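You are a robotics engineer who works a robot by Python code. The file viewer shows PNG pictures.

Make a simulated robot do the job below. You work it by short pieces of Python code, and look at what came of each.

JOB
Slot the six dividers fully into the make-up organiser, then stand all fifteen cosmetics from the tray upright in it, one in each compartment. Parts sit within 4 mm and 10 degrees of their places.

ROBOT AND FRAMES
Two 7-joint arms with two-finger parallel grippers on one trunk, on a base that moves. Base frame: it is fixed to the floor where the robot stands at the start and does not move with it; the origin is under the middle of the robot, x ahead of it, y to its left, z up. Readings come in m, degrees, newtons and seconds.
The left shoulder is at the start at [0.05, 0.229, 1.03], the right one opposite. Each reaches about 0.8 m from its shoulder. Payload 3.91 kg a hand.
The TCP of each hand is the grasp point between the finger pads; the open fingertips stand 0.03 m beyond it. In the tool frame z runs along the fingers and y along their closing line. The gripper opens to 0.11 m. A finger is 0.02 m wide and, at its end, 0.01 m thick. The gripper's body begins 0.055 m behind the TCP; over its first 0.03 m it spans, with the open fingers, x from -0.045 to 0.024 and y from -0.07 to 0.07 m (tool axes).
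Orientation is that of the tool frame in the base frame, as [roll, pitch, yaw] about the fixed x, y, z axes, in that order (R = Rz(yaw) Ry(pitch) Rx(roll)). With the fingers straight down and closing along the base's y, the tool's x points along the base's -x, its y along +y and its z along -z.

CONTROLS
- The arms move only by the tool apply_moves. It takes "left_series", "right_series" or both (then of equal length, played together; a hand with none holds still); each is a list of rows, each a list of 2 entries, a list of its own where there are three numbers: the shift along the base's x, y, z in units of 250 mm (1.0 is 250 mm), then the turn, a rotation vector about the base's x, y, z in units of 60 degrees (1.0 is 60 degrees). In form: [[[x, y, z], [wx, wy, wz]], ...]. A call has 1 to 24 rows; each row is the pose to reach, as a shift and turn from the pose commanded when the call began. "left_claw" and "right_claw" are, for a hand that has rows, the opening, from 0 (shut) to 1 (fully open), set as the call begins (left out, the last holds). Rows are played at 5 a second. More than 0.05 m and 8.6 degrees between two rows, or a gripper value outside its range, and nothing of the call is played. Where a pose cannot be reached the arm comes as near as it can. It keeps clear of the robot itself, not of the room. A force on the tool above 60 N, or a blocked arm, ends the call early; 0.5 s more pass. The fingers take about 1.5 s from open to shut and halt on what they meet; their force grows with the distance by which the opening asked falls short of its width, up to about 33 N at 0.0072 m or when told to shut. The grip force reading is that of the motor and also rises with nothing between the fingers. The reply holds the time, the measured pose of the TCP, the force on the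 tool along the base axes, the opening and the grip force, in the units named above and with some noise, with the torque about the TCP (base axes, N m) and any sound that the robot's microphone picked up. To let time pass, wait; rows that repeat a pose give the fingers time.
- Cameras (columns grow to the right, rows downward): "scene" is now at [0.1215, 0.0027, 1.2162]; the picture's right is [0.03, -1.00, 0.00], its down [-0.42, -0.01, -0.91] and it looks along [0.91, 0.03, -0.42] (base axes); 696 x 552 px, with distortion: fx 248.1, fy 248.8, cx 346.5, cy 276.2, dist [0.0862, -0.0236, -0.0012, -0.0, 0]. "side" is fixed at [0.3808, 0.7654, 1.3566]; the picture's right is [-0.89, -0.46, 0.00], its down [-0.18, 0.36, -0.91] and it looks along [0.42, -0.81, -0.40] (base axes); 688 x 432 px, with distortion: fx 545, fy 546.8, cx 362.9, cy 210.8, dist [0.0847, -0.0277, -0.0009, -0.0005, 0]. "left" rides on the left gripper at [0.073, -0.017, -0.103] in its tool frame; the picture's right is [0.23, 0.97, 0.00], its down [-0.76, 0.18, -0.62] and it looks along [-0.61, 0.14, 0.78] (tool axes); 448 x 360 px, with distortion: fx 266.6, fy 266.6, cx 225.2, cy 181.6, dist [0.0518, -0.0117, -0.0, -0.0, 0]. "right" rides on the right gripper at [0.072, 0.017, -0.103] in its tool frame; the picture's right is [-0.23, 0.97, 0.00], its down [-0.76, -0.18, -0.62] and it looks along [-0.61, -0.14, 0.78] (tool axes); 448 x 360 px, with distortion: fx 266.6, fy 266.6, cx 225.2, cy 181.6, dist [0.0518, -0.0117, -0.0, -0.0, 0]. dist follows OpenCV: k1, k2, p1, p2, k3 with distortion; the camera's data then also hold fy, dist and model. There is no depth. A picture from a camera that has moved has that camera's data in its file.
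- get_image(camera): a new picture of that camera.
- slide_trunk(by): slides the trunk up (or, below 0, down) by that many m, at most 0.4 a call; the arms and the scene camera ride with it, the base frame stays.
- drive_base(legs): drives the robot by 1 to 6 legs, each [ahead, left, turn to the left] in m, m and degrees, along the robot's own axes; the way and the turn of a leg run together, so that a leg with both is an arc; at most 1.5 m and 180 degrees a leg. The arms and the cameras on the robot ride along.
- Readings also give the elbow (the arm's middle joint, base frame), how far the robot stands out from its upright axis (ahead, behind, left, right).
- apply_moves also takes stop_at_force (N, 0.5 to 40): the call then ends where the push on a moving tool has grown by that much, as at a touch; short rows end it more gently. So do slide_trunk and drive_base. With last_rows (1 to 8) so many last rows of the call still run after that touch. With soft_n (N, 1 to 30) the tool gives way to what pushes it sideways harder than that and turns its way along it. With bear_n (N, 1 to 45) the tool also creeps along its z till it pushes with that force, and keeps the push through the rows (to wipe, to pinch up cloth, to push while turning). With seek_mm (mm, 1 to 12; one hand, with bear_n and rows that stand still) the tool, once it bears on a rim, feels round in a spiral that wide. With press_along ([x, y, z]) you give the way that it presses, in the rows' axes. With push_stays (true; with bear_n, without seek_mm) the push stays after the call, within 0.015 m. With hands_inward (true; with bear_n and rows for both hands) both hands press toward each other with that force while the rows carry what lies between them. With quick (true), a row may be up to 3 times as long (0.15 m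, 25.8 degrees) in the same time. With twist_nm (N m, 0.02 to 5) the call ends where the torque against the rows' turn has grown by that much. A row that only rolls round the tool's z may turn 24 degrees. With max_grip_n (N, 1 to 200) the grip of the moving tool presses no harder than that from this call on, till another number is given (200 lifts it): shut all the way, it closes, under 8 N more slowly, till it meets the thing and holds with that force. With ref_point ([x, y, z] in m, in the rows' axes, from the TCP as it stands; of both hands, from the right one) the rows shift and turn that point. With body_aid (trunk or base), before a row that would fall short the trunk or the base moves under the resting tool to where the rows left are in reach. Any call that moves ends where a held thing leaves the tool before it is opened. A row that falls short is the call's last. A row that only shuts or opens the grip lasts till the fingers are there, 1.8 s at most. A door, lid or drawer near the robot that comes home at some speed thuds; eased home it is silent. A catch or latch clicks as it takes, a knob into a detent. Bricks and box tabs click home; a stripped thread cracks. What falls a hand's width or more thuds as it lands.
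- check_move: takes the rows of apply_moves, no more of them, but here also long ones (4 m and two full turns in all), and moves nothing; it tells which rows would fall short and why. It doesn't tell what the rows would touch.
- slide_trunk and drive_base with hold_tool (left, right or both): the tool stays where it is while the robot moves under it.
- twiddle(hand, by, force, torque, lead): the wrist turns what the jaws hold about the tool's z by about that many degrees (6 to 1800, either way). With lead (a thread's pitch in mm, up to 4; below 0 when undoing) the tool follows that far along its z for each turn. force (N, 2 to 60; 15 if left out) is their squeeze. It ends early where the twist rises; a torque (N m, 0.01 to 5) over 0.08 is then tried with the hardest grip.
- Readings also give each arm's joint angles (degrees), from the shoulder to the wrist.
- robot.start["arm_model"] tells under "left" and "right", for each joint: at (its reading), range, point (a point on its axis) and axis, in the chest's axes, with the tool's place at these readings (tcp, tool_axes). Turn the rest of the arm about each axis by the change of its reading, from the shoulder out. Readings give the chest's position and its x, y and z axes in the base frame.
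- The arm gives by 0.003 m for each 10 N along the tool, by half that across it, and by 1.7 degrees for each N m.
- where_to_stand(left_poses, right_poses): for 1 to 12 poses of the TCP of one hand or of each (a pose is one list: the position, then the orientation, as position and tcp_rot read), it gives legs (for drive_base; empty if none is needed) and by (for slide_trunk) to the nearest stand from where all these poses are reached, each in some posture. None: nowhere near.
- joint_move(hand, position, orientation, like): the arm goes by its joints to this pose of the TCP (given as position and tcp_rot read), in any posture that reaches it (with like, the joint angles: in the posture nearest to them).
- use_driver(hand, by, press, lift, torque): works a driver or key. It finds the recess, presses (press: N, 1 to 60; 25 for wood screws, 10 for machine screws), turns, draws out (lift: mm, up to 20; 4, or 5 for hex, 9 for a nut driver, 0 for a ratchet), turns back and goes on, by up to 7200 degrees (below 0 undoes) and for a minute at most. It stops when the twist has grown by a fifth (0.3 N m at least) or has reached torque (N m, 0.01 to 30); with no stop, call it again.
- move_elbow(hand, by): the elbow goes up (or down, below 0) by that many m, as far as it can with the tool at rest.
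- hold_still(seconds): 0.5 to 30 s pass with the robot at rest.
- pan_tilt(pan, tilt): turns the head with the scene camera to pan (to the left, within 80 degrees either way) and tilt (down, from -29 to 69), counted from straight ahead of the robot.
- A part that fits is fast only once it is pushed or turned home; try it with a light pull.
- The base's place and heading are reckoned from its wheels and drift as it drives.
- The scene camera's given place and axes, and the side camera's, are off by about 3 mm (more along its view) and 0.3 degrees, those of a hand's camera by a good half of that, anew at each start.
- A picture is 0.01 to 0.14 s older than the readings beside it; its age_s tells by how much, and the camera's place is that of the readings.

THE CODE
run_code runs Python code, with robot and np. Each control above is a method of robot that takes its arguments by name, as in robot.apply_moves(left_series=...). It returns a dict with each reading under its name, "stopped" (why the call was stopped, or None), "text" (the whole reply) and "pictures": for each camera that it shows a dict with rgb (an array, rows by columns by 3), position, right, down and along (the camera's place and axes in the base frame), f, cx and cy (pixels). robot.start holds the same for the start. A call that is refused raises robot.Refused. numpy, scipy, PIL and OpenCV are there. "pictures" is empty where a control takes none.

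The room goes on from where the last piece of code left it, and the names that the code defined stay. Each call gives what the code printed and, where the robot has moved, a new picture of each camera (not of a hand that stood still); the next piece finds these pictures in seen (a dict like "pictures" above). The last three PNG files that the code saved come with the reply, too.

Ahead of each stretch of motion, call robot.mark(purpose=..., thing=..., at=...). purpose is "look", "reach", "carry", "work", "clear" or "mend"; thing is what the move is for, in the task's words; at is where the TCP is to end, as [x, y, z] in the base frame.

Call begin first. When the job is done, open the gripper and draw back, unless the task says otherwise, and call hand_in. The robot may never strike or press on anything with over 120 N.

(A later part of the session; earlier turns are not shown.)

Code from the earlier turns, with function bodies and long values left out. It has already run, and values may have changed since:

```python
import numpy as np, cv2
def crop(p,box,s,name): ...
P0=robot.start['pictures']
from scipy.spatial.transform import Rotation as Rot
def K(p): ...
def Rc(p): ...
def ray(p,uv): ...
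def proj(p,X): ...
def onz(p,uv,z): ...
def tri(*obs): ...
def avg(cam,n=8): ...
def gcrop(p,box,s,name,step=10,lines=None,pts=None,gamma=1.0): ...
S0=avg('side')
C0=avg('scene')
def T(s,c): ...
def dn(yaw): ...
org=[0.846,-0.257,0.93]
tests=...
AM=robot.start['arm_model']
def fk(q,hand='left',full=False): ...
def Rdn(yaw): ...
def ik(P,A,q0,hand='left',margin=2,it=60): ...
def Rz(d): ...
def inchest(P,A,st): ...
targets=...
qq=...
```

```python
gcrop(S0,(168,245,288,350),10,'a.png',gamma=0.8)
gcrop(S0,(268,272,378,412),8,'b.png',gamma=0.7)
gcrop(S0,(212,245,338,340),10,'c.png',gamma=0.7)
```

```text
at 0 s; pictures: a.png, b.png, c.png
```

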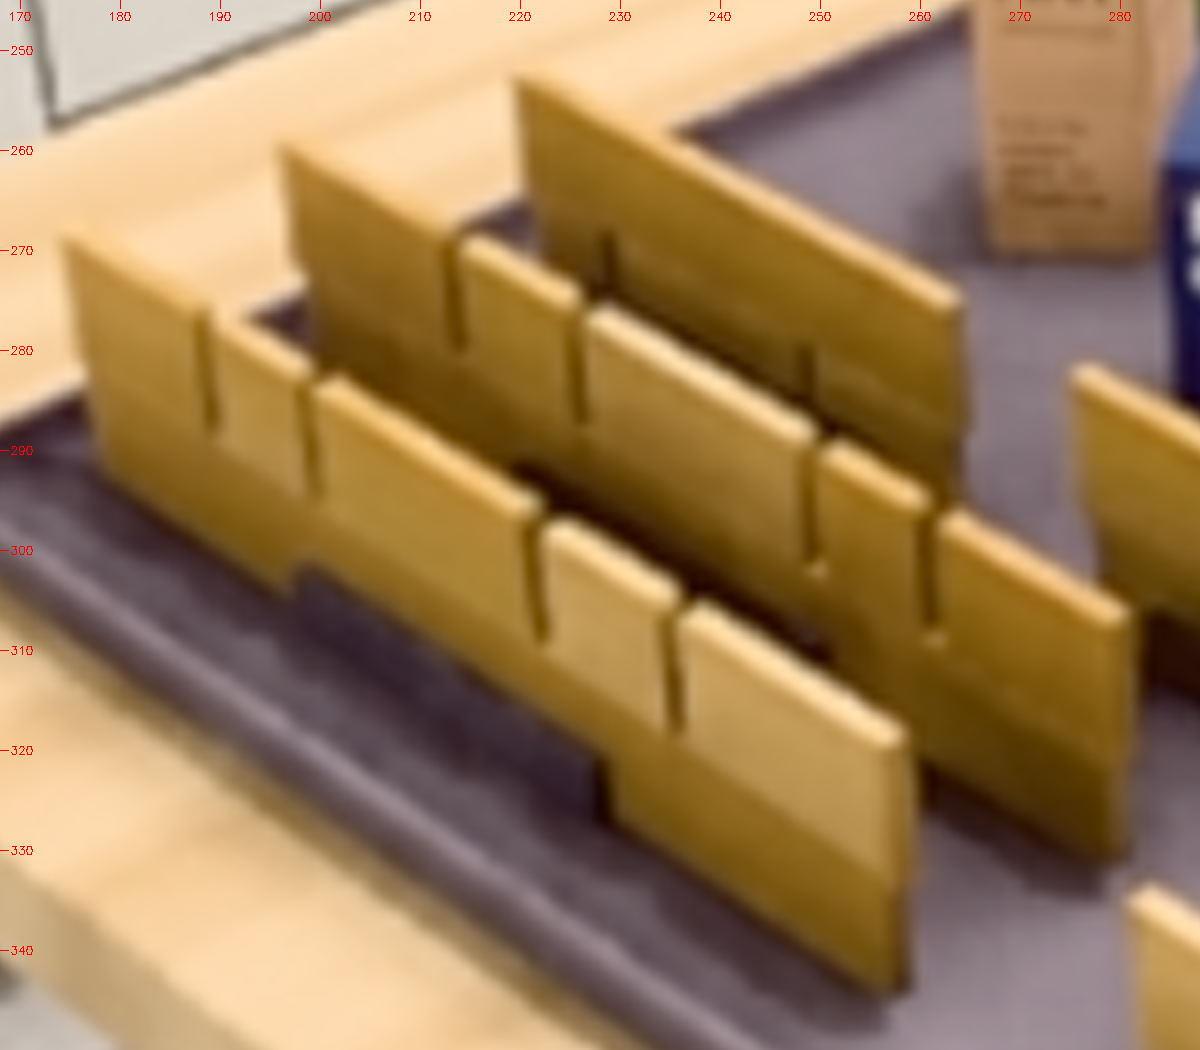

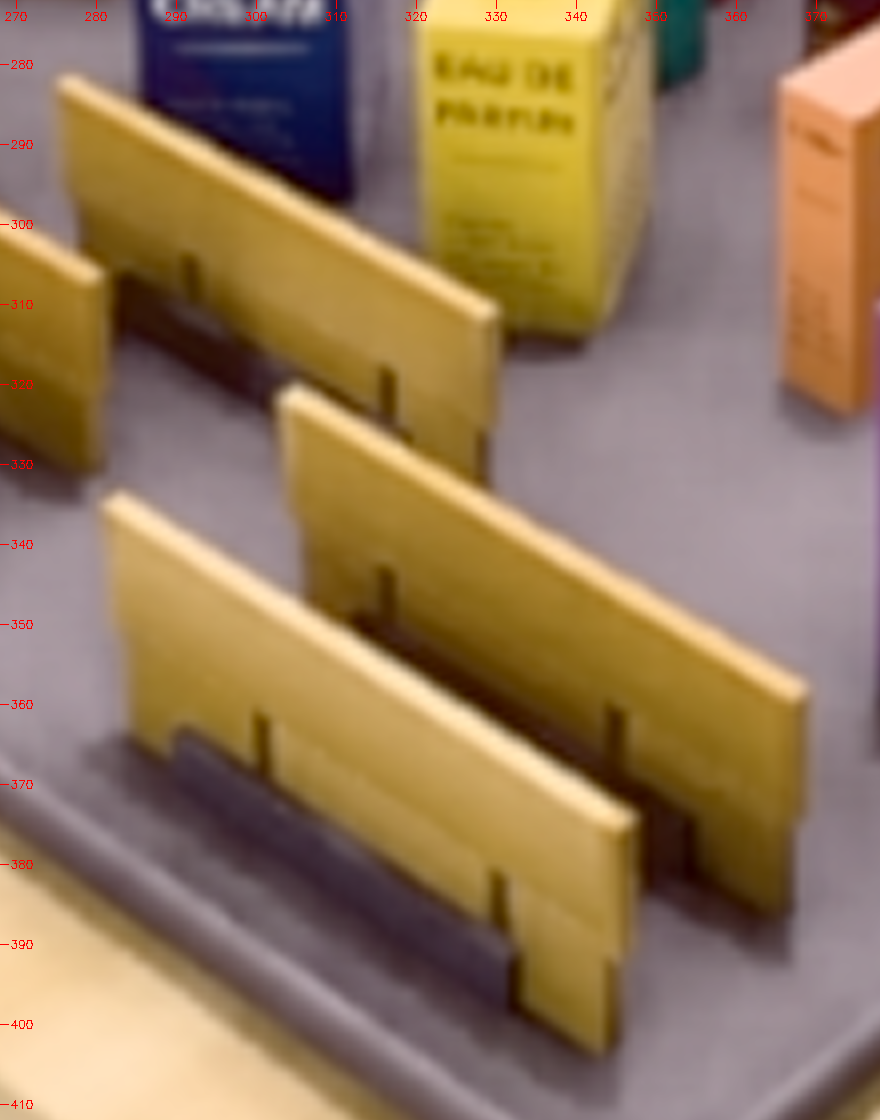

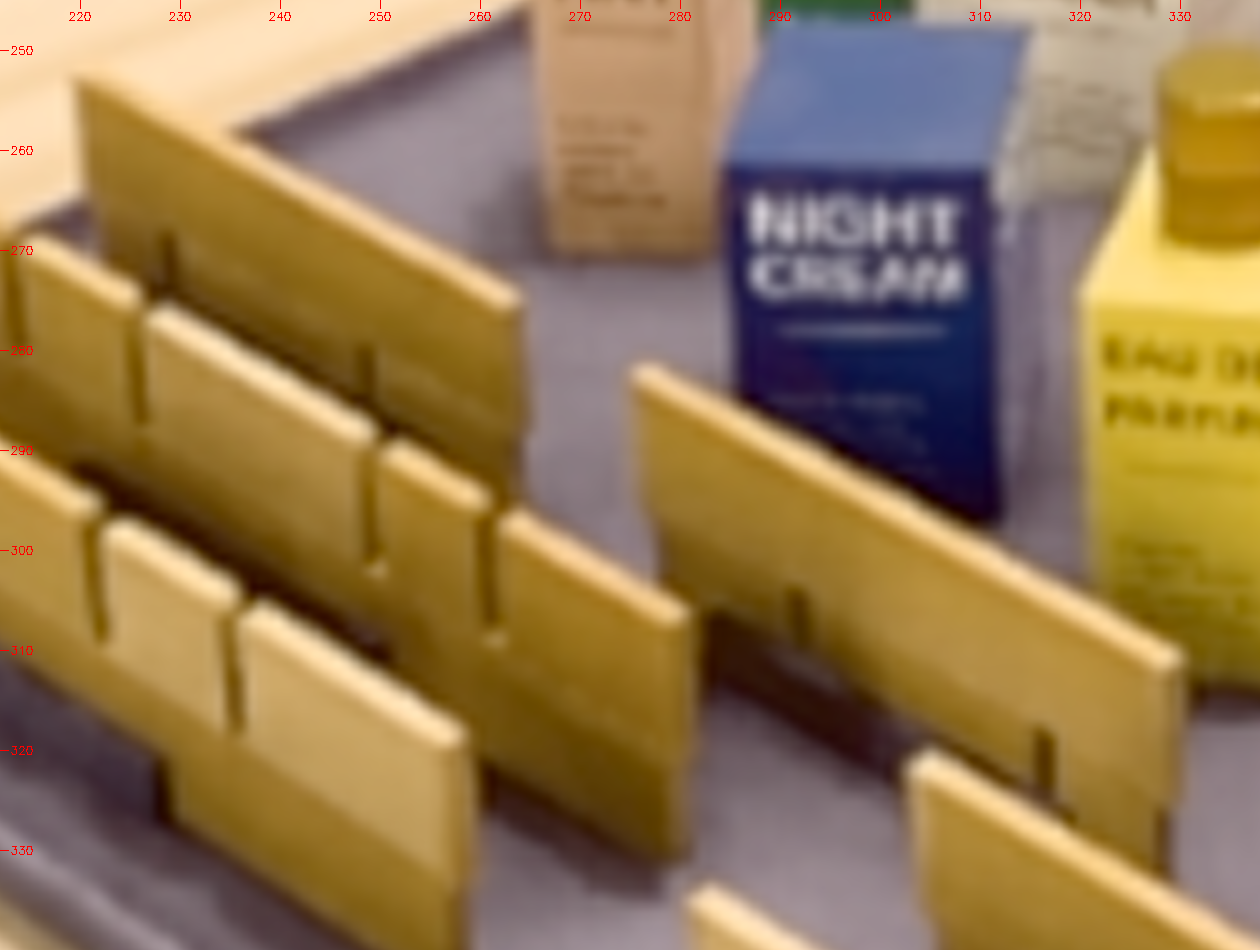

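```python
ZT=0.9112
def along_line(p,e0,e1,notches,z=ZT):
    A=onz(p,e0,z);B=onz(p,e1,z);d=(B-A);L=np.linalg.norm(d);d/=L;n=np.cross(d,[0,0,1])
    out=[]
    for uv in notches:
        r=ray(p,uv);t=((A-p['position'])@n)/(r@n);X=p['position']+t*r
        out.append((round(float((X-A)@d*1000),1),round(float(X[2]),4)))
    print(np.round(A,4),np.round(B,4),'L',round(L*1000,1),'yaw',round(np.degrees(np.arctan2(-d[1],-d[0])),1),out)
    return A,B
DV={}
DV['L1']=along_line(S0,(174.2,268.5),(257,319.5),[(189.3,288),(199.7,294.5),(222.5,309.3),(235.7,318.3)])
DV['L2']=along_line(S0,(196,259.6),(279.5,307.2),[(214,280),(226.3,287.3),(249.5,301.3),(261.3,308.2)])
DV['S1']=along_line(S0,(219.5,252.8),(263,275.8),[(228.8,268),(248.7,279.5)])
DV['S2']=along_line(S0,(275,282.3),(329,312),[(291.8,303.8),(316.5,318)])
DV['S3']=along_line(S0,(302.8,321.8),(367.3,359.2),[(316.3,342.8),(345,360)])
DV['S4']=along_line(S0,(281,335.2),(345.8,375.8),[(300.8,361),(330.3,380.8)])
# organiser inner walls
print('far wall');along_line(S0,(334.5,189.6),(411.5,172.8),[(349.3,188),(360,186),(382.6,181),(394.7,178.5)],0.915)
print('right wall');along_line(S0,(411.5,172.8),(441.5,187.3),[(420.5,179.5),(435,186)],0.915)
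```

```text
[1.0081 0.214  0.9112] [0.8025 0.2676 0.9112] L 212.5 yaw -14.6 [(39.1, 0.8906), (68.2, 0.8908), (128.0, 0.8902), (160.4, 0.8892)]
[0.9979 0.1758 0.9112] [0.7922 0.2289 0.9112] L 212.5 yaw -14.5 [(47.4, 0.8907), (80.9, 0.8906), (140.3, 0.89), (168.8, 0.8901)]
[0.9793 0.1396 0.9112] [0.8667 0.1683 0.9112] L 116.2 yaw -14.3 [(22.9, 0.8901), (77.0, 0.8889)]
[0.8381 0.1759 0.9112] [0.7226 0.2069 0.9112] L 119.7 yaw -15.0 [(37.8, 0.8886), (92.8, 0.8885)]
[0.7429 0.2436 0.9112] [0.6281 0.273  0.9112] L 118.4 yaw -14.4 [(25.8, 0.8891), (79.8, 0.8892)]
[0.7522 0.2818 0.9112] [0.6375 0.3115 0.9112] L 118.6 yaw -14.5 [(37.5, 0.8892), (91.7, 0.8883)]
far wall
[ 0.9462 -0.1966  0.915 ] [ 0.8375 -0.3738  0.915 ] L 207.9 yaw 58.5 [(37.4, 0.9111), (65.3, 0.9103), (126.1, 0.9104), (159.9, 0.91)]
right wall
[ 0.8375 -0.3738  0.915 ] [ 0.7421 -0.3169  0.915 ] L 111.0 yaw -30.8 [(35.4, 0.9093), (88.6, 0.9107)]
at 0 s; pictures: none, as the robot has not moved
```

```python
def show(r,h='left'):
    print('t',r['time'],'stop',r['stopped'],'| pos',np.array(r[h+'_position']),'rot',r[h+'_tcp_rot'],'F',r[h+'_wrist_force'],'T',r[h+'_ft_torque'],'open',r[h+'_opening'],'gf',r[h+'_gripper_force'],'q',r[h+'_joint angles'])
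    for l in r['text'].split('\n'):
        if any(w in l.lower() for w in ('sound','heard','click','thud','short','micro')): print('   >>',l)
robot.mark(purpose='reach',thing='first long divider',at=[0.905,0.239,0.918])
r=robot.slide_trunk(by=0.13); show(r)
r=robot.drive_base(legs=[[0,0,-75],[0.047,0.177,0]]); print(r['text'])
r=robot.pan_tilt(pan=68,tilt=35); print(r['text'])
```

```text
t 2.2 stop None | pos [0.3867 0.1555 1.2951] rot [-179.9, 0.0, -179.9] F [-0.4, 0.2, -0.3] T [0.02, 0.0, -0.01] open 0.11 gf 0.1 q [133.6, 33.0, -89.2, 85.5, -52.7, 115.4, -118.4]
time: 7.7
left_position: [0.4335, -0.3329, 1.2953]
left_tcp_rot: [-180.0, 0.0, 105.1]
left_wrist_force: [-0.3, -0.1, 0.3]
left_ft_torque: [0.03, -0.02, 0.0]
left_opening: 0.11
left_gripper_force: 0.0
left_joint angles: [133.7, 32.9, -89.2, 85.4, -52.7, 115.5, -118.5]
left_elbow: [0.6147, -0.1375, 1.3447]
right_position: [0.143, -0.4154, 1.2769]
right_tcp_rot: [179.9, -0.1, 105.0]
right_wrist_force: [0.3, -0.2, -0.2]
right_ft_torque: [0.02, -0.01, 0.0]
right_opening: 0.11
right_gripper_force: 0.1
right_joint angles: [128.2, 32.9, -84.3, 88.2, -55.9, 115.4, -115.1]
right_elbow: [-0.1153, -0.3535, 1.3277]
trunk travel left (down, up): [-0.378, 0.125]
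robot x, y, heading: [0.1811, 0.0006, -75.1]
stands out: [0.435, 0.295, 0.443, 0.446]
chest position: [0.1825, -0.0006, 1.1579]
chest axes: [[0.2616, -0.9652, 0.0002], [0.9652, 0.2616, 0.0003], [-0.0003, 0.0001, 1.0]]
head pan, tilt: [1.7, 24.8]
time: 9.5
left_position: [0.4342, -0.3336, 1.2955]
left_tcp_rot: [-180.0, 0.0, 105.1]
left_wrist_force: [-0.4, -0.1, -0.1]
left_ft_torque: [-0.02, 0.0, -0.03]
left_opening: 0.11
left_gripper_force: 0.1
left_joint angles: [133.7, 32.9, -89.2, 85.4, -52.7, 115.5, -118.5]
left_elbow: [0.6147, -0.1375, 1.3447]
right_position: [0.143, -0.4154, 1.2764]
right_tcp_rot: [179.9, -0.1, 105.0]
right_wrist_force: [-0.8, 0.2, -0.1]
right_ft_torque: [0.0, -0.02, 0.03]
right_opening: 0.11
right_gripper_force: 0.0
right_joint angles: [128.2, 32.9, -84.3, 88.2, -55.9, 115.4, -115.1]
right_elbow: [-0.1153, -0.3535, 1.3277]
trunk travel left (down, up): [-0.378, 0.125]
robot x, y, heading: [0.1815, 0.0006, -75.1]
stands out: [0.435, 0.295, 0.443, 0.445]
chest position: [0.1824, -0.0012, 1.1579]
chest axes: [[0.2616, -0.9652, 0.0], [0.9652, 0.2616, 0.0], [0.0, 0.0, 1.0]]
head pan, tilt: [68.0, 35.1]
at 9 s; pictures: scene, right, left, side
```

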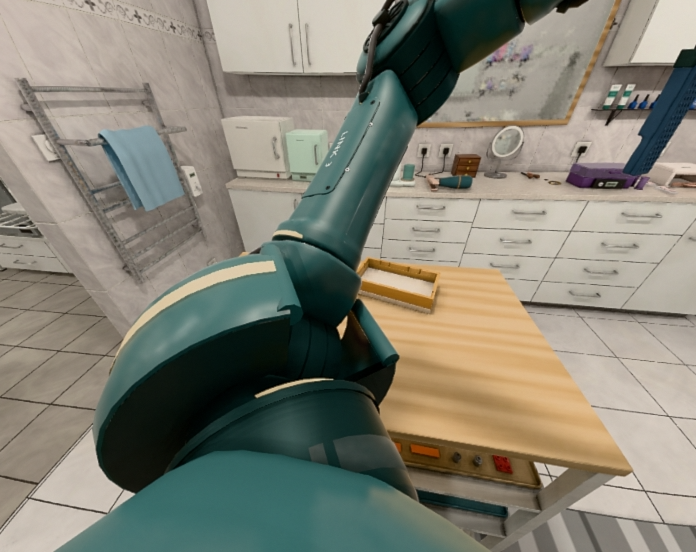

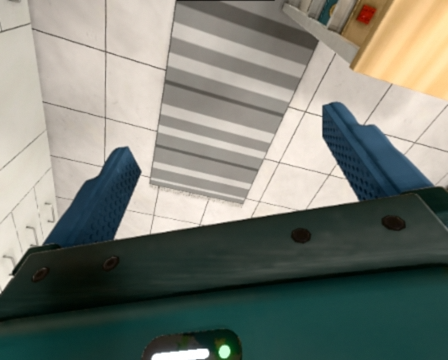

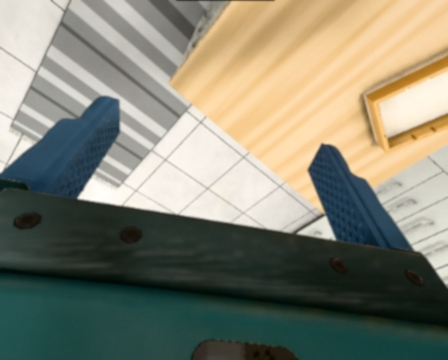

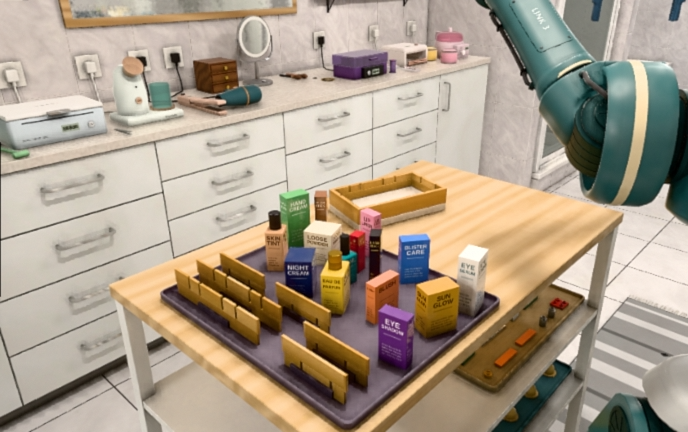

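```python
from scipy.interpolate import PchipInterpolator, CubicSpline
import time as _t
LAST=r
def meas(n=6):
    rs=[robot.get_image(camera='left') for i in range(n)]
    P=np.mean([x['left_position'] for x in rs],0)
    R=Rot.from_euler('xyz',[x['left_tcp_rot'] for x in rs],degrees=True).mean().as_matrix()
    p=dict(rs[-1]['pictures']['left']); ps=[x['pictures']['left'] for x in rs]
    p['rgb']=np.mean([q['rgb'].astype(float) for q in ps],0).round().astype(np.uint8)
    for k in ('position','right','down','along'): p[k]=np.mean([q[k] for q in ps],0)
    p['P']=P;p['R']=R;p['F']=np.mean([x['left_wrist_force'] for x in rs],0);p['open']=np.mean([x['left_opening'] for x in rs])
    p['sd']=np.std([x['left_position'] for x in rs],0);p['sdr']=np.std([(Rot.from_euler('xyz',x['left_tcp_rot'],degrees=True)*Rot.from_matrix(R).inv()).as_rotvec(degrees=True) for x in rs],0)
    p['q']=rs[-1]['left_joint angles']
    return p
m=meas(10); print(m['P'],m['sd'],m['sdr'],m['F'])
H={'start':m}
def yawof(R): return np.degrees(np.arctan2(-R[1,0],-R[0,0]))
CMD={'P':m['P'].copy(),'R':m['R'].copy(),'yaw':yawof(m['R'])}
def plan(wps,vmax=0.04,wmax=7.5,minrows=2,ease=True):
    # wps: list of (pos,yaw); smooth path from the commanded pose
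    Q=np.array([np.r_[CMD['P'],CMD['yaw']]]+[np.r_[p,y] for p,y in wps],float)
    seg=np.maximum(np.linalg.norm(np.diff(Q[:,:3],axis=0),axis=1)/vmax,np.abs(np.diff(Q[:,3]))/wmax)+1e-6
    s=np.r_[0,np.cumsum(seg)]; f=PchipInterpolator(s,Q)
    ss=np.linspace(0,s[-1],600);q=f(ss)
    c=np.r_[0,np.cumsum(np.maximum(np.linalg.norm(np.diff(q[:,:3],axis=0),axis=1)/vmax,np.abs(np.diff(q[:,3]))/wmax))+1e-9*np.arange(1,600)]
    n=max(minrows,int(np.ceil(c[-1]+(1.0 if ease else 0))))
    w=np.ones(n)
    if ease and n>=3: w[0]=0.6;w[-1]=0.4
    u=np.cumsum(w)/w.sum()*c[-1]
    return f(np.interp(u,c,ss))
def torows(Q,tilt=None):
    R0=CMD['R'];y0=CMD['yaw'];rows=[];n=len(Q)
    E0=Rot.from_matrix(Rdn(y0).T@R0).as_rotvec()   # tool-frame lean now
    E1=np.zeros(3) if tilt is None else np.radians(tilt)
    for i,q in enumerate(Q):
        a=(i+1)/n
        R=Rdn(q[3])@Rot.from_rotvec((1-a)*E0+a*E1).as_matrix()
        rv=Rot.from_matrix(R@R0.T).as_rotvec(degrees=True)
        rows.append([((q[:3]-CMD['P'])/0.25).tolist(),(rv/60).tolist()])
    return rows,R
def play(Q,claw=None,tilt=None,quiet=False,**kw):
    global LAST
    Q=np.array(Q)
    while len(Q):
        n=len(Q) if len(Q)<=23 else int(np.ceil(len(Q)/np.ceil(len(Q)/23)))
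        part,Q=Q[:n],Q[n:]
        rows,R=torows(part,tilt)
        a=dict(left_series=rows,**kw)
        if claw is not None: a['left_claw']=float(claw/0.11)
        r=robot.apply_moves(**a); LAST=r
        CMD.update(P=part[-1,:3].copy(),R=R,yaw=part[-1,3])
        if not quiet or r['stopped']: show(r)
        if r['stopped']:
            CMD['P']=np.array(r['left_position']); return r
    return r
def go(wps,claw=None,tilt=None,vmax=0.04,wmax=7.5,minrows=2,ease=True,**kw):
    return play(plan(wps,vmax,wmax,minrows,ease),claw,tilt,**kw)
def chk(wps):
    Q=plan(wps)
    if len(Q)>24: Q=Q[np.round(np.linspace(0,len(Q)-1,24)).astype(int)]
    print(len(Q),robot.check_move(left_series=torows(Q)[0])['text'])
def d2(y): return np.array([np.cos(np.radians(y)),np.sin(np.radians(y)),0])
W1=np.array([0.846,-0.257,1.06])-0.045*d2(-31.6)
chk([([0.64,-0.33,1.19],-55),(W1,-31.6)])
chk([([0.64,-0.33,1.19],-55),(W1,-31.6),([0.80,0.05,1.1],-22),([0.905,0.239,1.0],-14.5),([0.905,0.239,0.916],-14.5)])
```

```text
Traceback (most recent call last):
  File "code10", line 16, in <module>
    m=meas(10); print(m['P'],m['sd'],m['sdr'],m['F'])
  File "code10", line 7, in meas
    P=np.mean([x['left_position'] for x in rs],0)
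               ~^^^^^^^^^^^^^^^^^
KeyError: 'left_position'
at 9 s; pictures: none, as the robot has not moved
```

```python
x=robot.get_image(camera='left'); print(x.keys(), x['text'])
for i in range(4):
    p=robot.get_image(camera='left')['pictures']['left']; print(p['position'],p['right'],p['along'],p['age_s'])
print(LAST['left_position'],LAST['left_tcp_rot'])
x=robot.check_move(left_series=[[[0.04,0,0],[0,0,0]]]); print(x.keys(),x['text'])
```

```text
dict_keys(['stopped', 'text', 'taken', 'pictures']) taken
[ 0.3985 -0.2676  1.3995] [ 0.8798  0.4753 -0.0018] [ 0.295  -0.5491 -0.782 ] 0.046
[ 0.3985 -0.2676  1.3995] [ 0.8798  0.4753 -0.0018] [ 0.295  -0.5491 -0.782 ] 0.046
[ 0.3985 -0.2676  1.3995] [ 0.8798  0.4753 -0.0018] [ 0.295  -0.5491 -0.782 ] 0.046
[ 0.3985 -0.2676  1.3995] [ 0.8798  0.4753 -0.0018] [ 0.295  -0.5491 -0.782 ] 0.046
[0.4342, -0.3336, 1.2955] [-180.0, 0.0, 105.1]
dict_keys(['stopped', 'text', 'every row is in reach', 'pictures']) every row is in reach
at 9 s; pictures: scene, side
```

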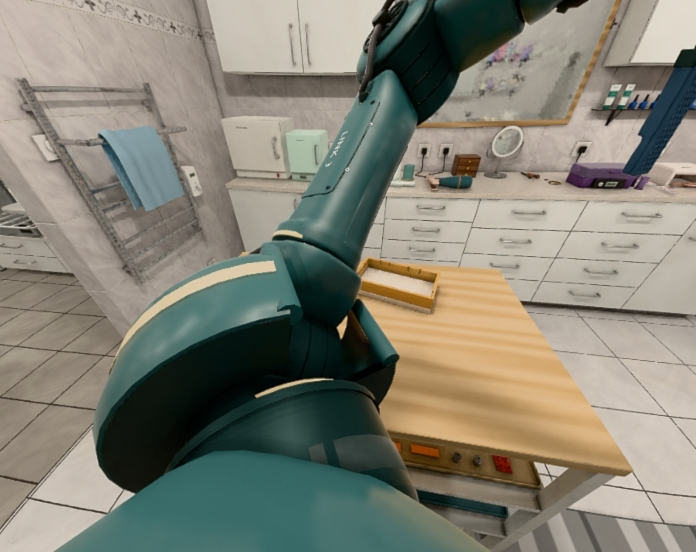

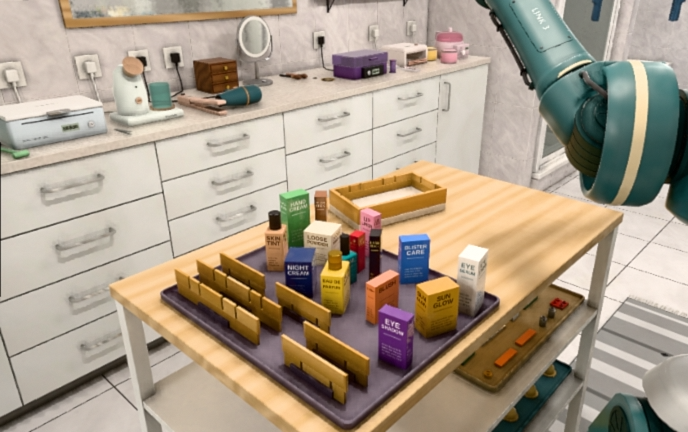

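```python
PAIRS=[]
def rdR(r): return Rot.from_euler('xyz',r['left_tcp_rot'],degrees=True).as_matrix()
def addpair(r,p):
    R=rdR(r);P=np.array(r['left_position']); PAIRS.append((R.T@(p['position']-P),R.T@Rc(p).T))
def mount():
    return np.mean([a for a,b in PAIRS],0),Rot.from_matrix([b for a,b in PAIRS]).mean().as_matrix()
def toolpose(p):
    t,M=mount(); U,_,V=np.linalg.svd(Rc(p).T); R=U@V@M.T; return p['position']-R@t,R
addpair(robot.start,P0['left'])
def meas(n=6,add=True):
    p=avg('left',n)
    if add: addpair(LAST,p)
    p['P'],p['R']=toolpose(p); p['open']=LAST['left_opening']; return p
m=meas(); H={'start':m}
for a,b in PAIRS: print(a,Rot.from_matrix(b).as_euler('xyz',degrees=True))
a=robot.get_image(camera='left')['pictures']['left']['rgb'].astype(float);b=robot.get_image(camera='left')['pictures']['left']['rgb'];print('frame noise',np.std(a-b))
def yawof(R): return np.degrees(np.arctan2(-R[1,0],-R[0,0]))
CMD={'P':m['P'].copy(),'R':m['R'].copy(),'yaw':yawof(m['R'])}; print(CMD)
def plan(wps,vmax=0.04,wmax=7.0,minrows=2,ease=True):
    Q=np.array([np.r_[CMD['P'],CMD['yaw']]]+[np.r_[p,y] for p,y in wps],float)
    seg=np.maximum(np.linalg.norm(np.diff(Q[:,:3],axis=0),axis=1)/vmax,np.abs(np.diff(Q[:,3]))/wmax)+1e-6
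    s=np.r_[0,np.cumsum(seg)]; f=PchipInterpolator(s,Q)
    ss=np.linspace(0,s[-1],600);q=f(ss)
    c=np.r_[0,np.cumsum(np.maximum(np.linalg.norm(np.diff(q[:,:3],axis=0),axis=1)/vmax,np.abs(np.diff(q[:,3]))/wmax)+1e-9)]
    n=max(minrows,int(np.ceil(c[-1]+(1.0 if ease else 0))))
    w=np.ones(n)
    if ease and n>=3: w[0]=0.6;w[-1]=0.4
    u=np.cumsum(w)/w.sum()*c[-1]
    return f(np.interp(u,c,ss))
def torows(Q,tilt=None):
    R0=CMD['R'];y0=CMD['yaw'];rows=[];n=len(Q)
    E0=Rot.from_matrix(Rdn(y0).T@R0).as_rotvec()
    E1=np.zeros(3) if tilt is None else np.radians(tilt)
    for i,q in enumerate(Q):
        a=(i+1)/n
        R=Rdn(q[3])@Rot.from_rotvec((1-a)*E0+a*E1).as_matrix()
        rv=Rot.from_matrix(R@R0.T).as_rotvec(degrees=True)
        rows.append([((q[:3]-CMD['P'])/0.25).tolist(),(rv/60).tolist()])
    return rows,R
def play(Q,claw=None,tilt=None,quiet=False,**kw):
    global LAST
    Q=np.array(Q)
    while len(Q):
        n=len(Q) if len(Q)<=24 else int(np.ceil(len(Q)/np.ceil(len(Q)/24)))
        part,Q=Q[:n],Q[n:]
        rows,R=torows(part,tilt)
        a=dict(left_series=rows,**kw)
        if claw is not None: a['left_claw']=float(claw/0.11)
        r=robot.apply_moves(**a); LAST=r
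        CMD.update(P=part[-1,:3].copy(),R=R,yaw=part[-1,3])
        if not quiet or r['stopped']: show(r)
        if r['stopped']:
            CMD['P']=np.array(r['left_position']); return r
    return r
def go(wps,claw=None,tilt=None,vmax=0.04,wmax=7.0,minrows=2,ease=True,**kw):
    return play(plan(wps,vmax,wmax,minrows,ease),claw,tilt,**kw)
def chk(wps):
    Q=plan(wps)
    if len(Q)>24: Q=Q[np.round(np.linspace(0,len(Q)-1,24)).astype(int)]
    print(len(Q),robot.check_move(left_series=torows(Q)[0])['text'])
def d2(y): return np.array([np.cos(np.radians(y)),np.sin(np.radians(y)),0])
W1=np.array([0.846,-0.257,1.06])-0.045*d2(-31.6)
chk([([0.64,-0.33,1.19],-55),(W1,-31.6)])
chk([([0.64,-0.33,1.19],-55),(W1,-31.6),([0.80,0.05,1.1],-22),([0.905,0.239,1.0],-14.5),([0.905,0.239,0.916],-14.5)])
```

```text
[ 0.0733 -0.0177 -0.1026] [-38.5726  -0.0494  76.7808]
[ 0.073  -0.0173 -0.104 ] [-38.5586  -0.105   76.7199]
frame noise 1.2350897609781086
{'P': array([ 0.4344, -0.3337,  1.2962]), 'R': array([[-0.261 ,  0.9653, -0.0005],
       [ 0.9653,  0.261 , -0.0001],
       [ 0.    , -0.0005, -1.    ]]), 'yaw': np.float64(-74.86951546957198)}
13 every row is in reach
24 left hand would fall short: row 20, 21, 22, 23, 24 (row 20: joint 7 at its end (1 is at the shoulder); short by 0.022 m and 0.0 degrees; another posture of the arm reaches the last pose; with body_aid the robot looks for a place from which the rows are in reach)
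at 9 s; pictures: scene, side
```

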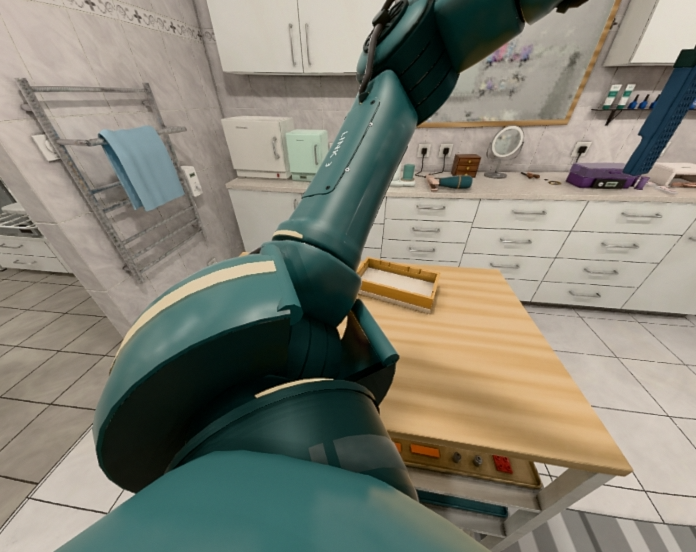

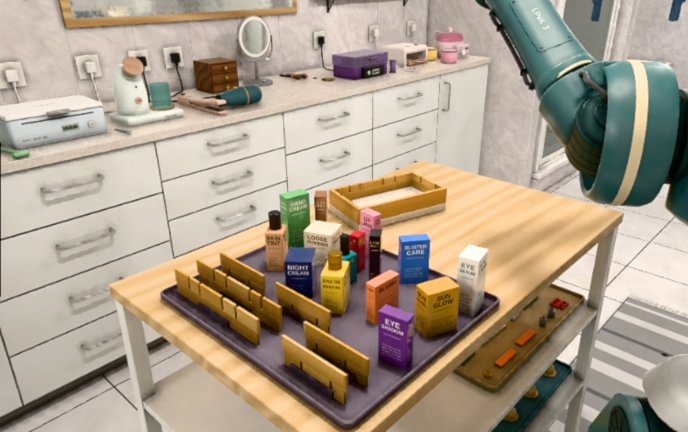

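```python
W1=np.array([0.846,-0.257,1.06])-0.035*d2(0)
chk([([0.64,-0.33,1.19],-40),(W1,0),([0.80,0.05,1.1],90),([0.895,0.202,1.0],165.5),([0.895,0.202,0.916],165.5)])
r=go([([0.64,-0.33,1.19],-40),(W1,0)])
m=meas(); H['org0']=m; print(m['P'],yawof(m['R']),CMD['P'])
gcrop(m,(0,0,448,260),3,'a.png',step=20)
```

```text
24 left hand would fall short: row 18 (row 18: joint 6, 7 at its end (1 is at the shoulder); short by 0.02 m and 208.0 degrees; another posture of the arm reaches the last pose; with body_aid the robot looks for a place from which the rows are in reach)
t 12.5 stop None | pos [ 0.8109 -0.2558  1.0583] rot [-179.9, 0.1, -179.9] F [-0.4, 0.5, -0.2] T [-0.04, 0.02, 0.01] open 0.11 gf 0.0 q [133.6, 78.6, -125.6, 82.8, -83.1, 98.2, -103.0]
[ 0.8119 -0.2562  1.059 ] 0.011833996327579912 [ 0.811 -0.257  1.06 ]
at 12 s; pictures: scene, left, side, a.png
```

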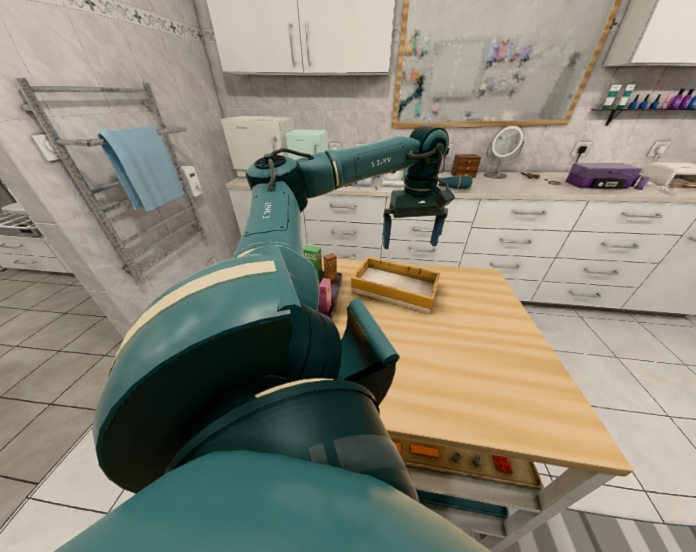

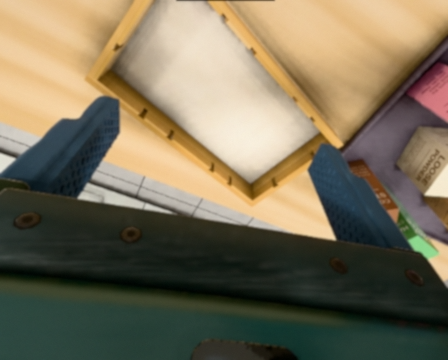

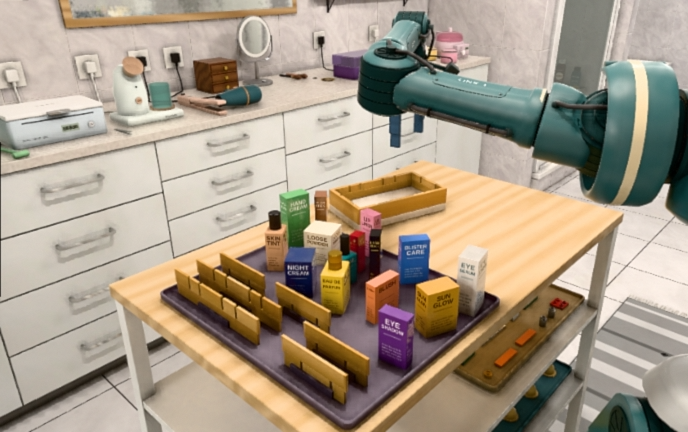

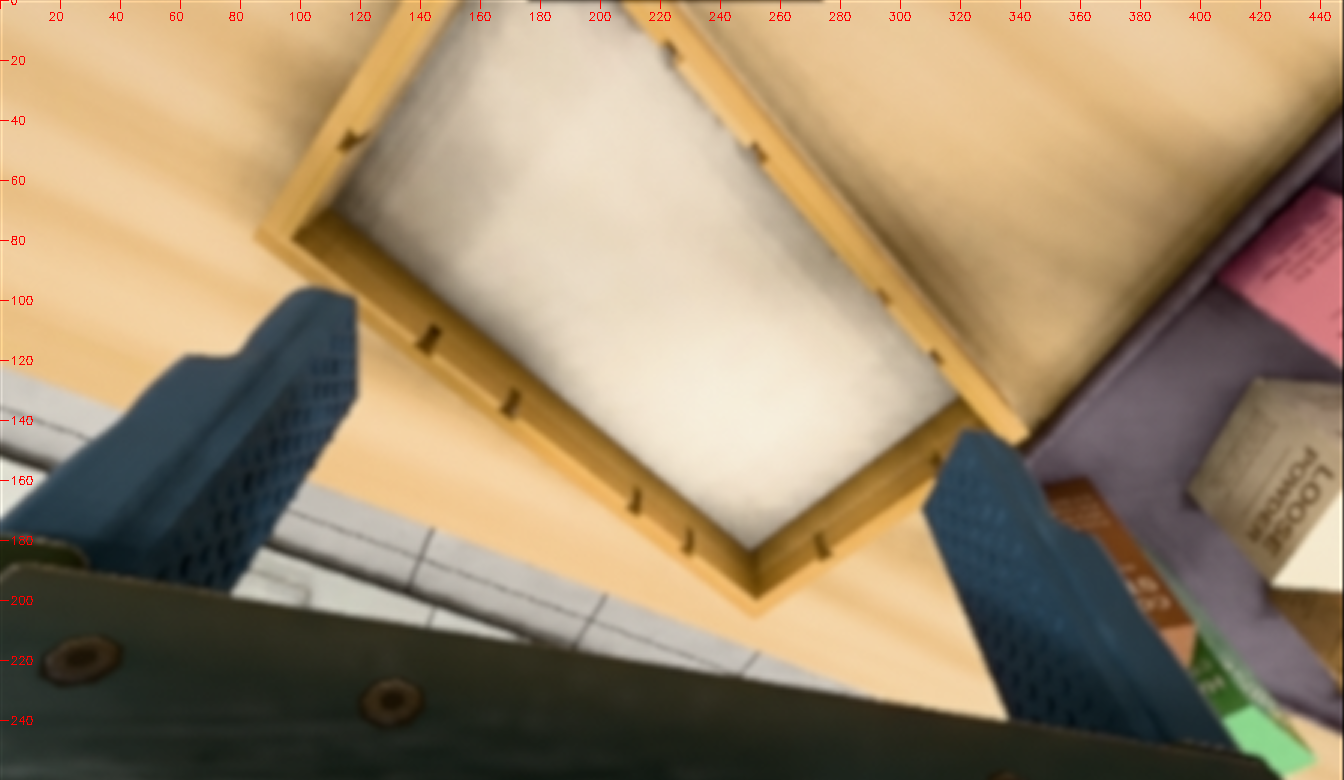

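```python
print(LAST['text'])
def stand(r=None):
    r=r or LAST; c=r['chest position']; ax=np.array(r['chest axes']); return (c[0],c[1],np.degrees(np.arctan2(ax[0][1]*-1,ax[0][0])) if False else r['robot x, y, heading'][2],c[2])
def sim(Q,q0,st=None,every=4):
    st=st or stand(); q=np.array(q0,float); out=[]
    for i,w in enumerate(Q):
        p,a=inchest(w[:3],Rdn(w[3]),st); q,e=ik(p,a,q,margin=0.5)
        el=Rz(st[2])@fk(q,full=True)[2][3]+[st[0],st[1],st[3]]
        if i%every==every-1 or i==len(Q)-1: print(i,np.round(w,3),np.round(q),'elbow',np.round(el,3),'err %.4f'%e)
    return q
sv=dict(CMD); CMD.update(P=H['start']['P'],yaw=-74.9)
sim(plan([([0.64,-0.33,1.19],-40),(W1,0)]),[133.7,32.9,-89.2,85.4,-52.7,115.5,-118.5]); CMD.update(sv)
wp=[([0.80,0.05,1.1],90),([0.895,0.202,1.0],165.5),([0.895,0.202,0.916],165.5)]
sim(plan(wp),LAST['left_joint angles'])
chk(wp[:1]);chk(wp)
```

```text
time: 12.5
left_position: [0.8109, -0.2558, 1.0583]
left_tcp_rot: [-179.9, 0.1, -179.9]
left_wrist_force: [-0.4, 0.5, -0.2]
left_ft_torque: [-0.04, 0.02, 0.01]
left_opening: 0.11
left_gripper_force: 0.0
left_joint angles: [133.6, 78.6, -125.6, 82.8, -83.1, 98.2, -103.0]
left_elbow: [0.7253, 0.029, 1.206]
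right_position: [0.1429, -0.4154, 1.2764]
right_tcp_rot: [179.9, -0.1, 105.0]
right_wrist_force: [-0.2, 0.3, 0.1]
right_ft_torque: [0.0, 0.0, 0.03]
right_opening: 0.11
right_gripper_force: 0.0
right_joint angles: [128.2, 32.9, -84.3, 88.2, -55.9, 115.3, -115.1]
right_elbow: [-0.1153, -0.3535, 1.3277]
left joints allow a turn about the tool's z of: [70.0, -270.0]
trunk travel left (down, up): [-0.378, 0.125]
robot x, y, heading: [0.1815, 0.0006, -75.1]
stands out: [0.482, 0.295, 0.592, 0.445]
chest position: [0.1824, -0.0012, 1.158]
chest axes: [[0.2616, -0.9652, 0.0], [0.9652, 0.2616, 0.0], [0.0, 0.0, 1.0]]
head pan, tilt: [68.0, 35.1]
3 [  0.559  -0.332   1.237 -55.028] [ 132.   50.  -99.   91.  -62.  113. -116.] elbow [ 0.676 -0.086  1.299] err 0.0000
7 [  0.69   -0.321   1.157 -29.556] [ 128.   65. -107.   87.  -75.  109. -112.] elbow [ 0.711 -0.039  1.246] err 0.0000
11 [ 0.801 -0.264  1.069 -2.694] [ 124.   79. -112.   83.  -85.  102. -104.] elbow [0.725 0.02  1.196] err 0.0000
12 [ 0.811 -0.257  1.06   0.   ] [ 124.   80. -113.   83.  -86.  101. -103.] elbow [0.725 0.025 1.191] err 0.0000
3 [ 0.804 -0.16   1.084 24.276] [120.  96. -96.  96. -91. 114. -81.] elbow [0.714 0.098 1.15 ] err 0.0002
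7 [ 0.801 -0.064  1.097 51.249] [ 93. 112. -68. 103. -85. 114. -62.] elbow [0.677 0.179 1.161] err 0.0002
11 [ 0.8    0.019  1.1   78.222] [ 91. 125. -66. 104. -84. 114. -46.] elbow [0.632 0.233 1.164] err 0.0000
15 [  0.808   0.085   1.097 105.194] [ 91. 133. -66. 101. -86. 114. -31.] elbow [0.598 0.262 1.164] err 0.0000
19 [  0.84    0.14    1.079 132.168] [ 90. 135. -70.  91. -90. 111. -17.] elbow [0.589 0.268 1.163] err 0.0000
23 [  0.883   0.191   1.037 159.141] [ 92. 133. -77.  76. -95. 104.  -3.] elbow [0.6   0.26  1.156] err 0.0000
27 [  0.895   0.202   0.916 165.5  ] [103. 133. -97.  72. -99.  89.  -0.] elbow [0.599 0.256 1.112] err 0.0000
14 every row is in reach
24 every row is in reach
at 12 s; pictures: scene, side
```

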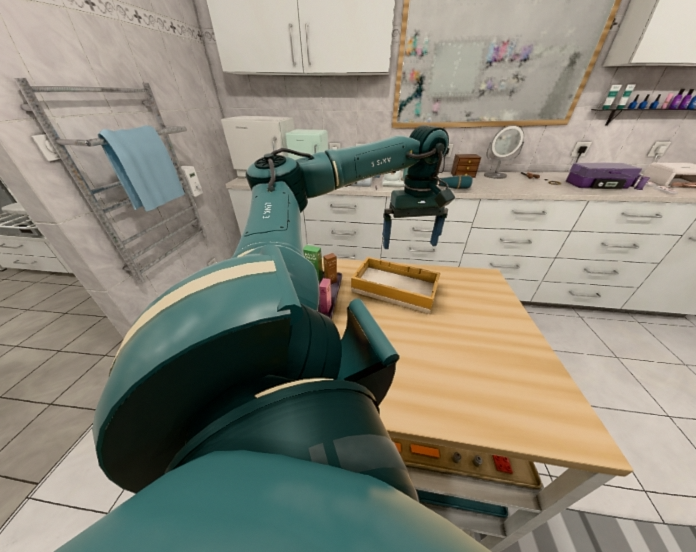

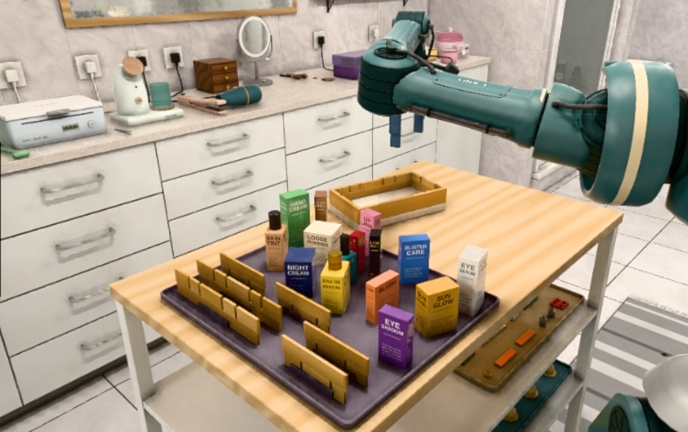

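```python
r=go([([0.82,0.03,1.07],85)])
m=meas(); H['tray0']=m; print(m['P'],yawof(m['R']),CMD['P'],r['left_elbow'])
gcrop(m,(0,0,448,260),3,'a.png',step=20)
```

```text
t 15.8 stop None | pos [0.8183 0.0299 1.0709] rot [-179.9, -0.2, -94.9] F [0.3, -0.1, -0.5] T [-0.01, 0.0, -0.05] open 0.11 gf 0.0 q [93.0, 125.3, -71.4, 101.9, -87.3, 110.7, -43.2]
[0.8175 0.03   1.0707] 85.02282115038786 [0.82 0.03 1.07] [0.6268, 0.2374, 1.153]
at 16 s; pictures: scene, left, side, a.png
```

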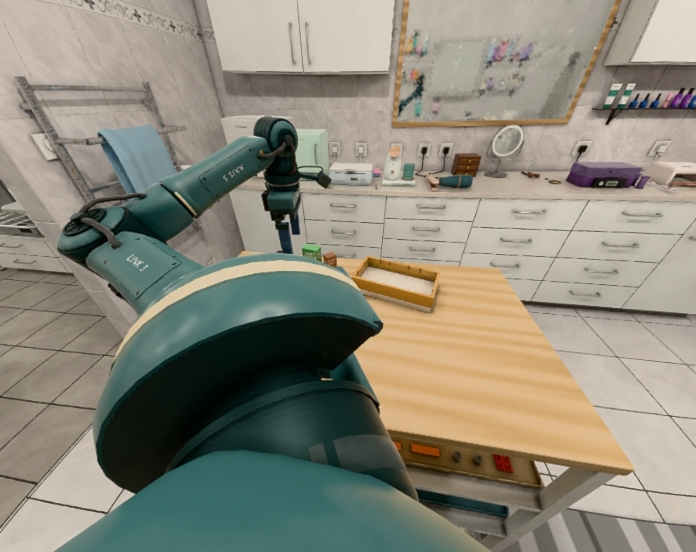

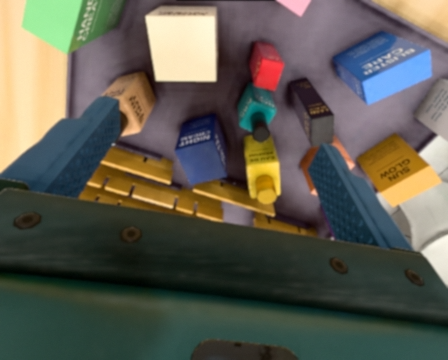

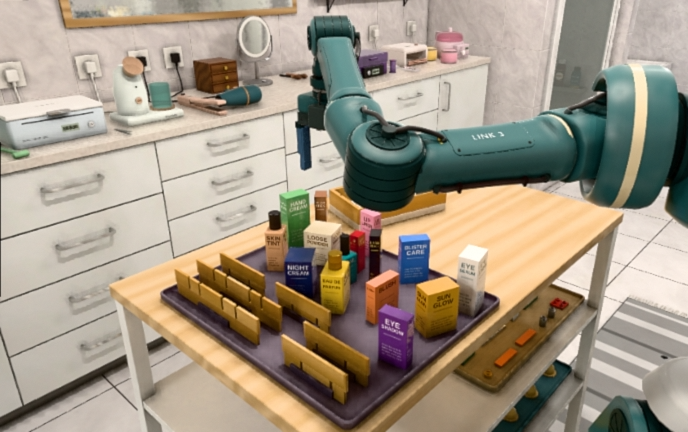

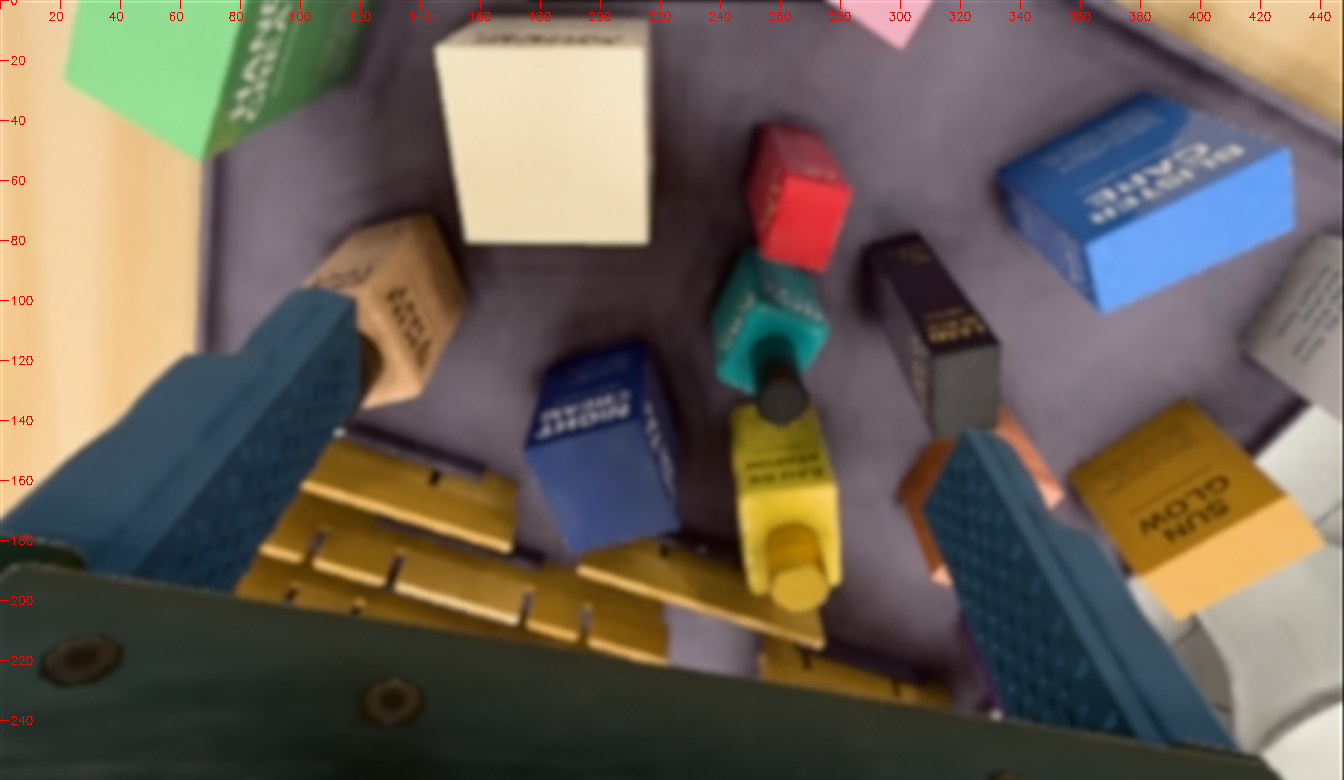

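```python
r=go([([0.875,0.17,1.05],140),([0.904,0.239,0.99],165.5)],claw=0.028)
m=meas(); H['L1h']=m; print(m['P'],yawof(m['R']),CMD['P'],r['left_elbow'])
gcrop(m,(0,0,448,260),3,'a.png',step=20)
```

```text
t 18.8 stop None | pos [0.9036 0.2404 0.9882] rot [-179.9, -0.1, -14.0] F [-0.2, -0.3, 0.2] T [-0.01, 0.0, 0.01] open 0.0279 gf 0.0 q [84.0, 131.9, -87.5, 64.4, -85.6, 89.9, -6.7]
[0.9017 0.2398 0.9881] 165.87652693847275 [0.904 0.239 0.99 ] [0.6019, 0.2601, 1.1793]
at 19 s; pictures: scene, left, side, a.png
```

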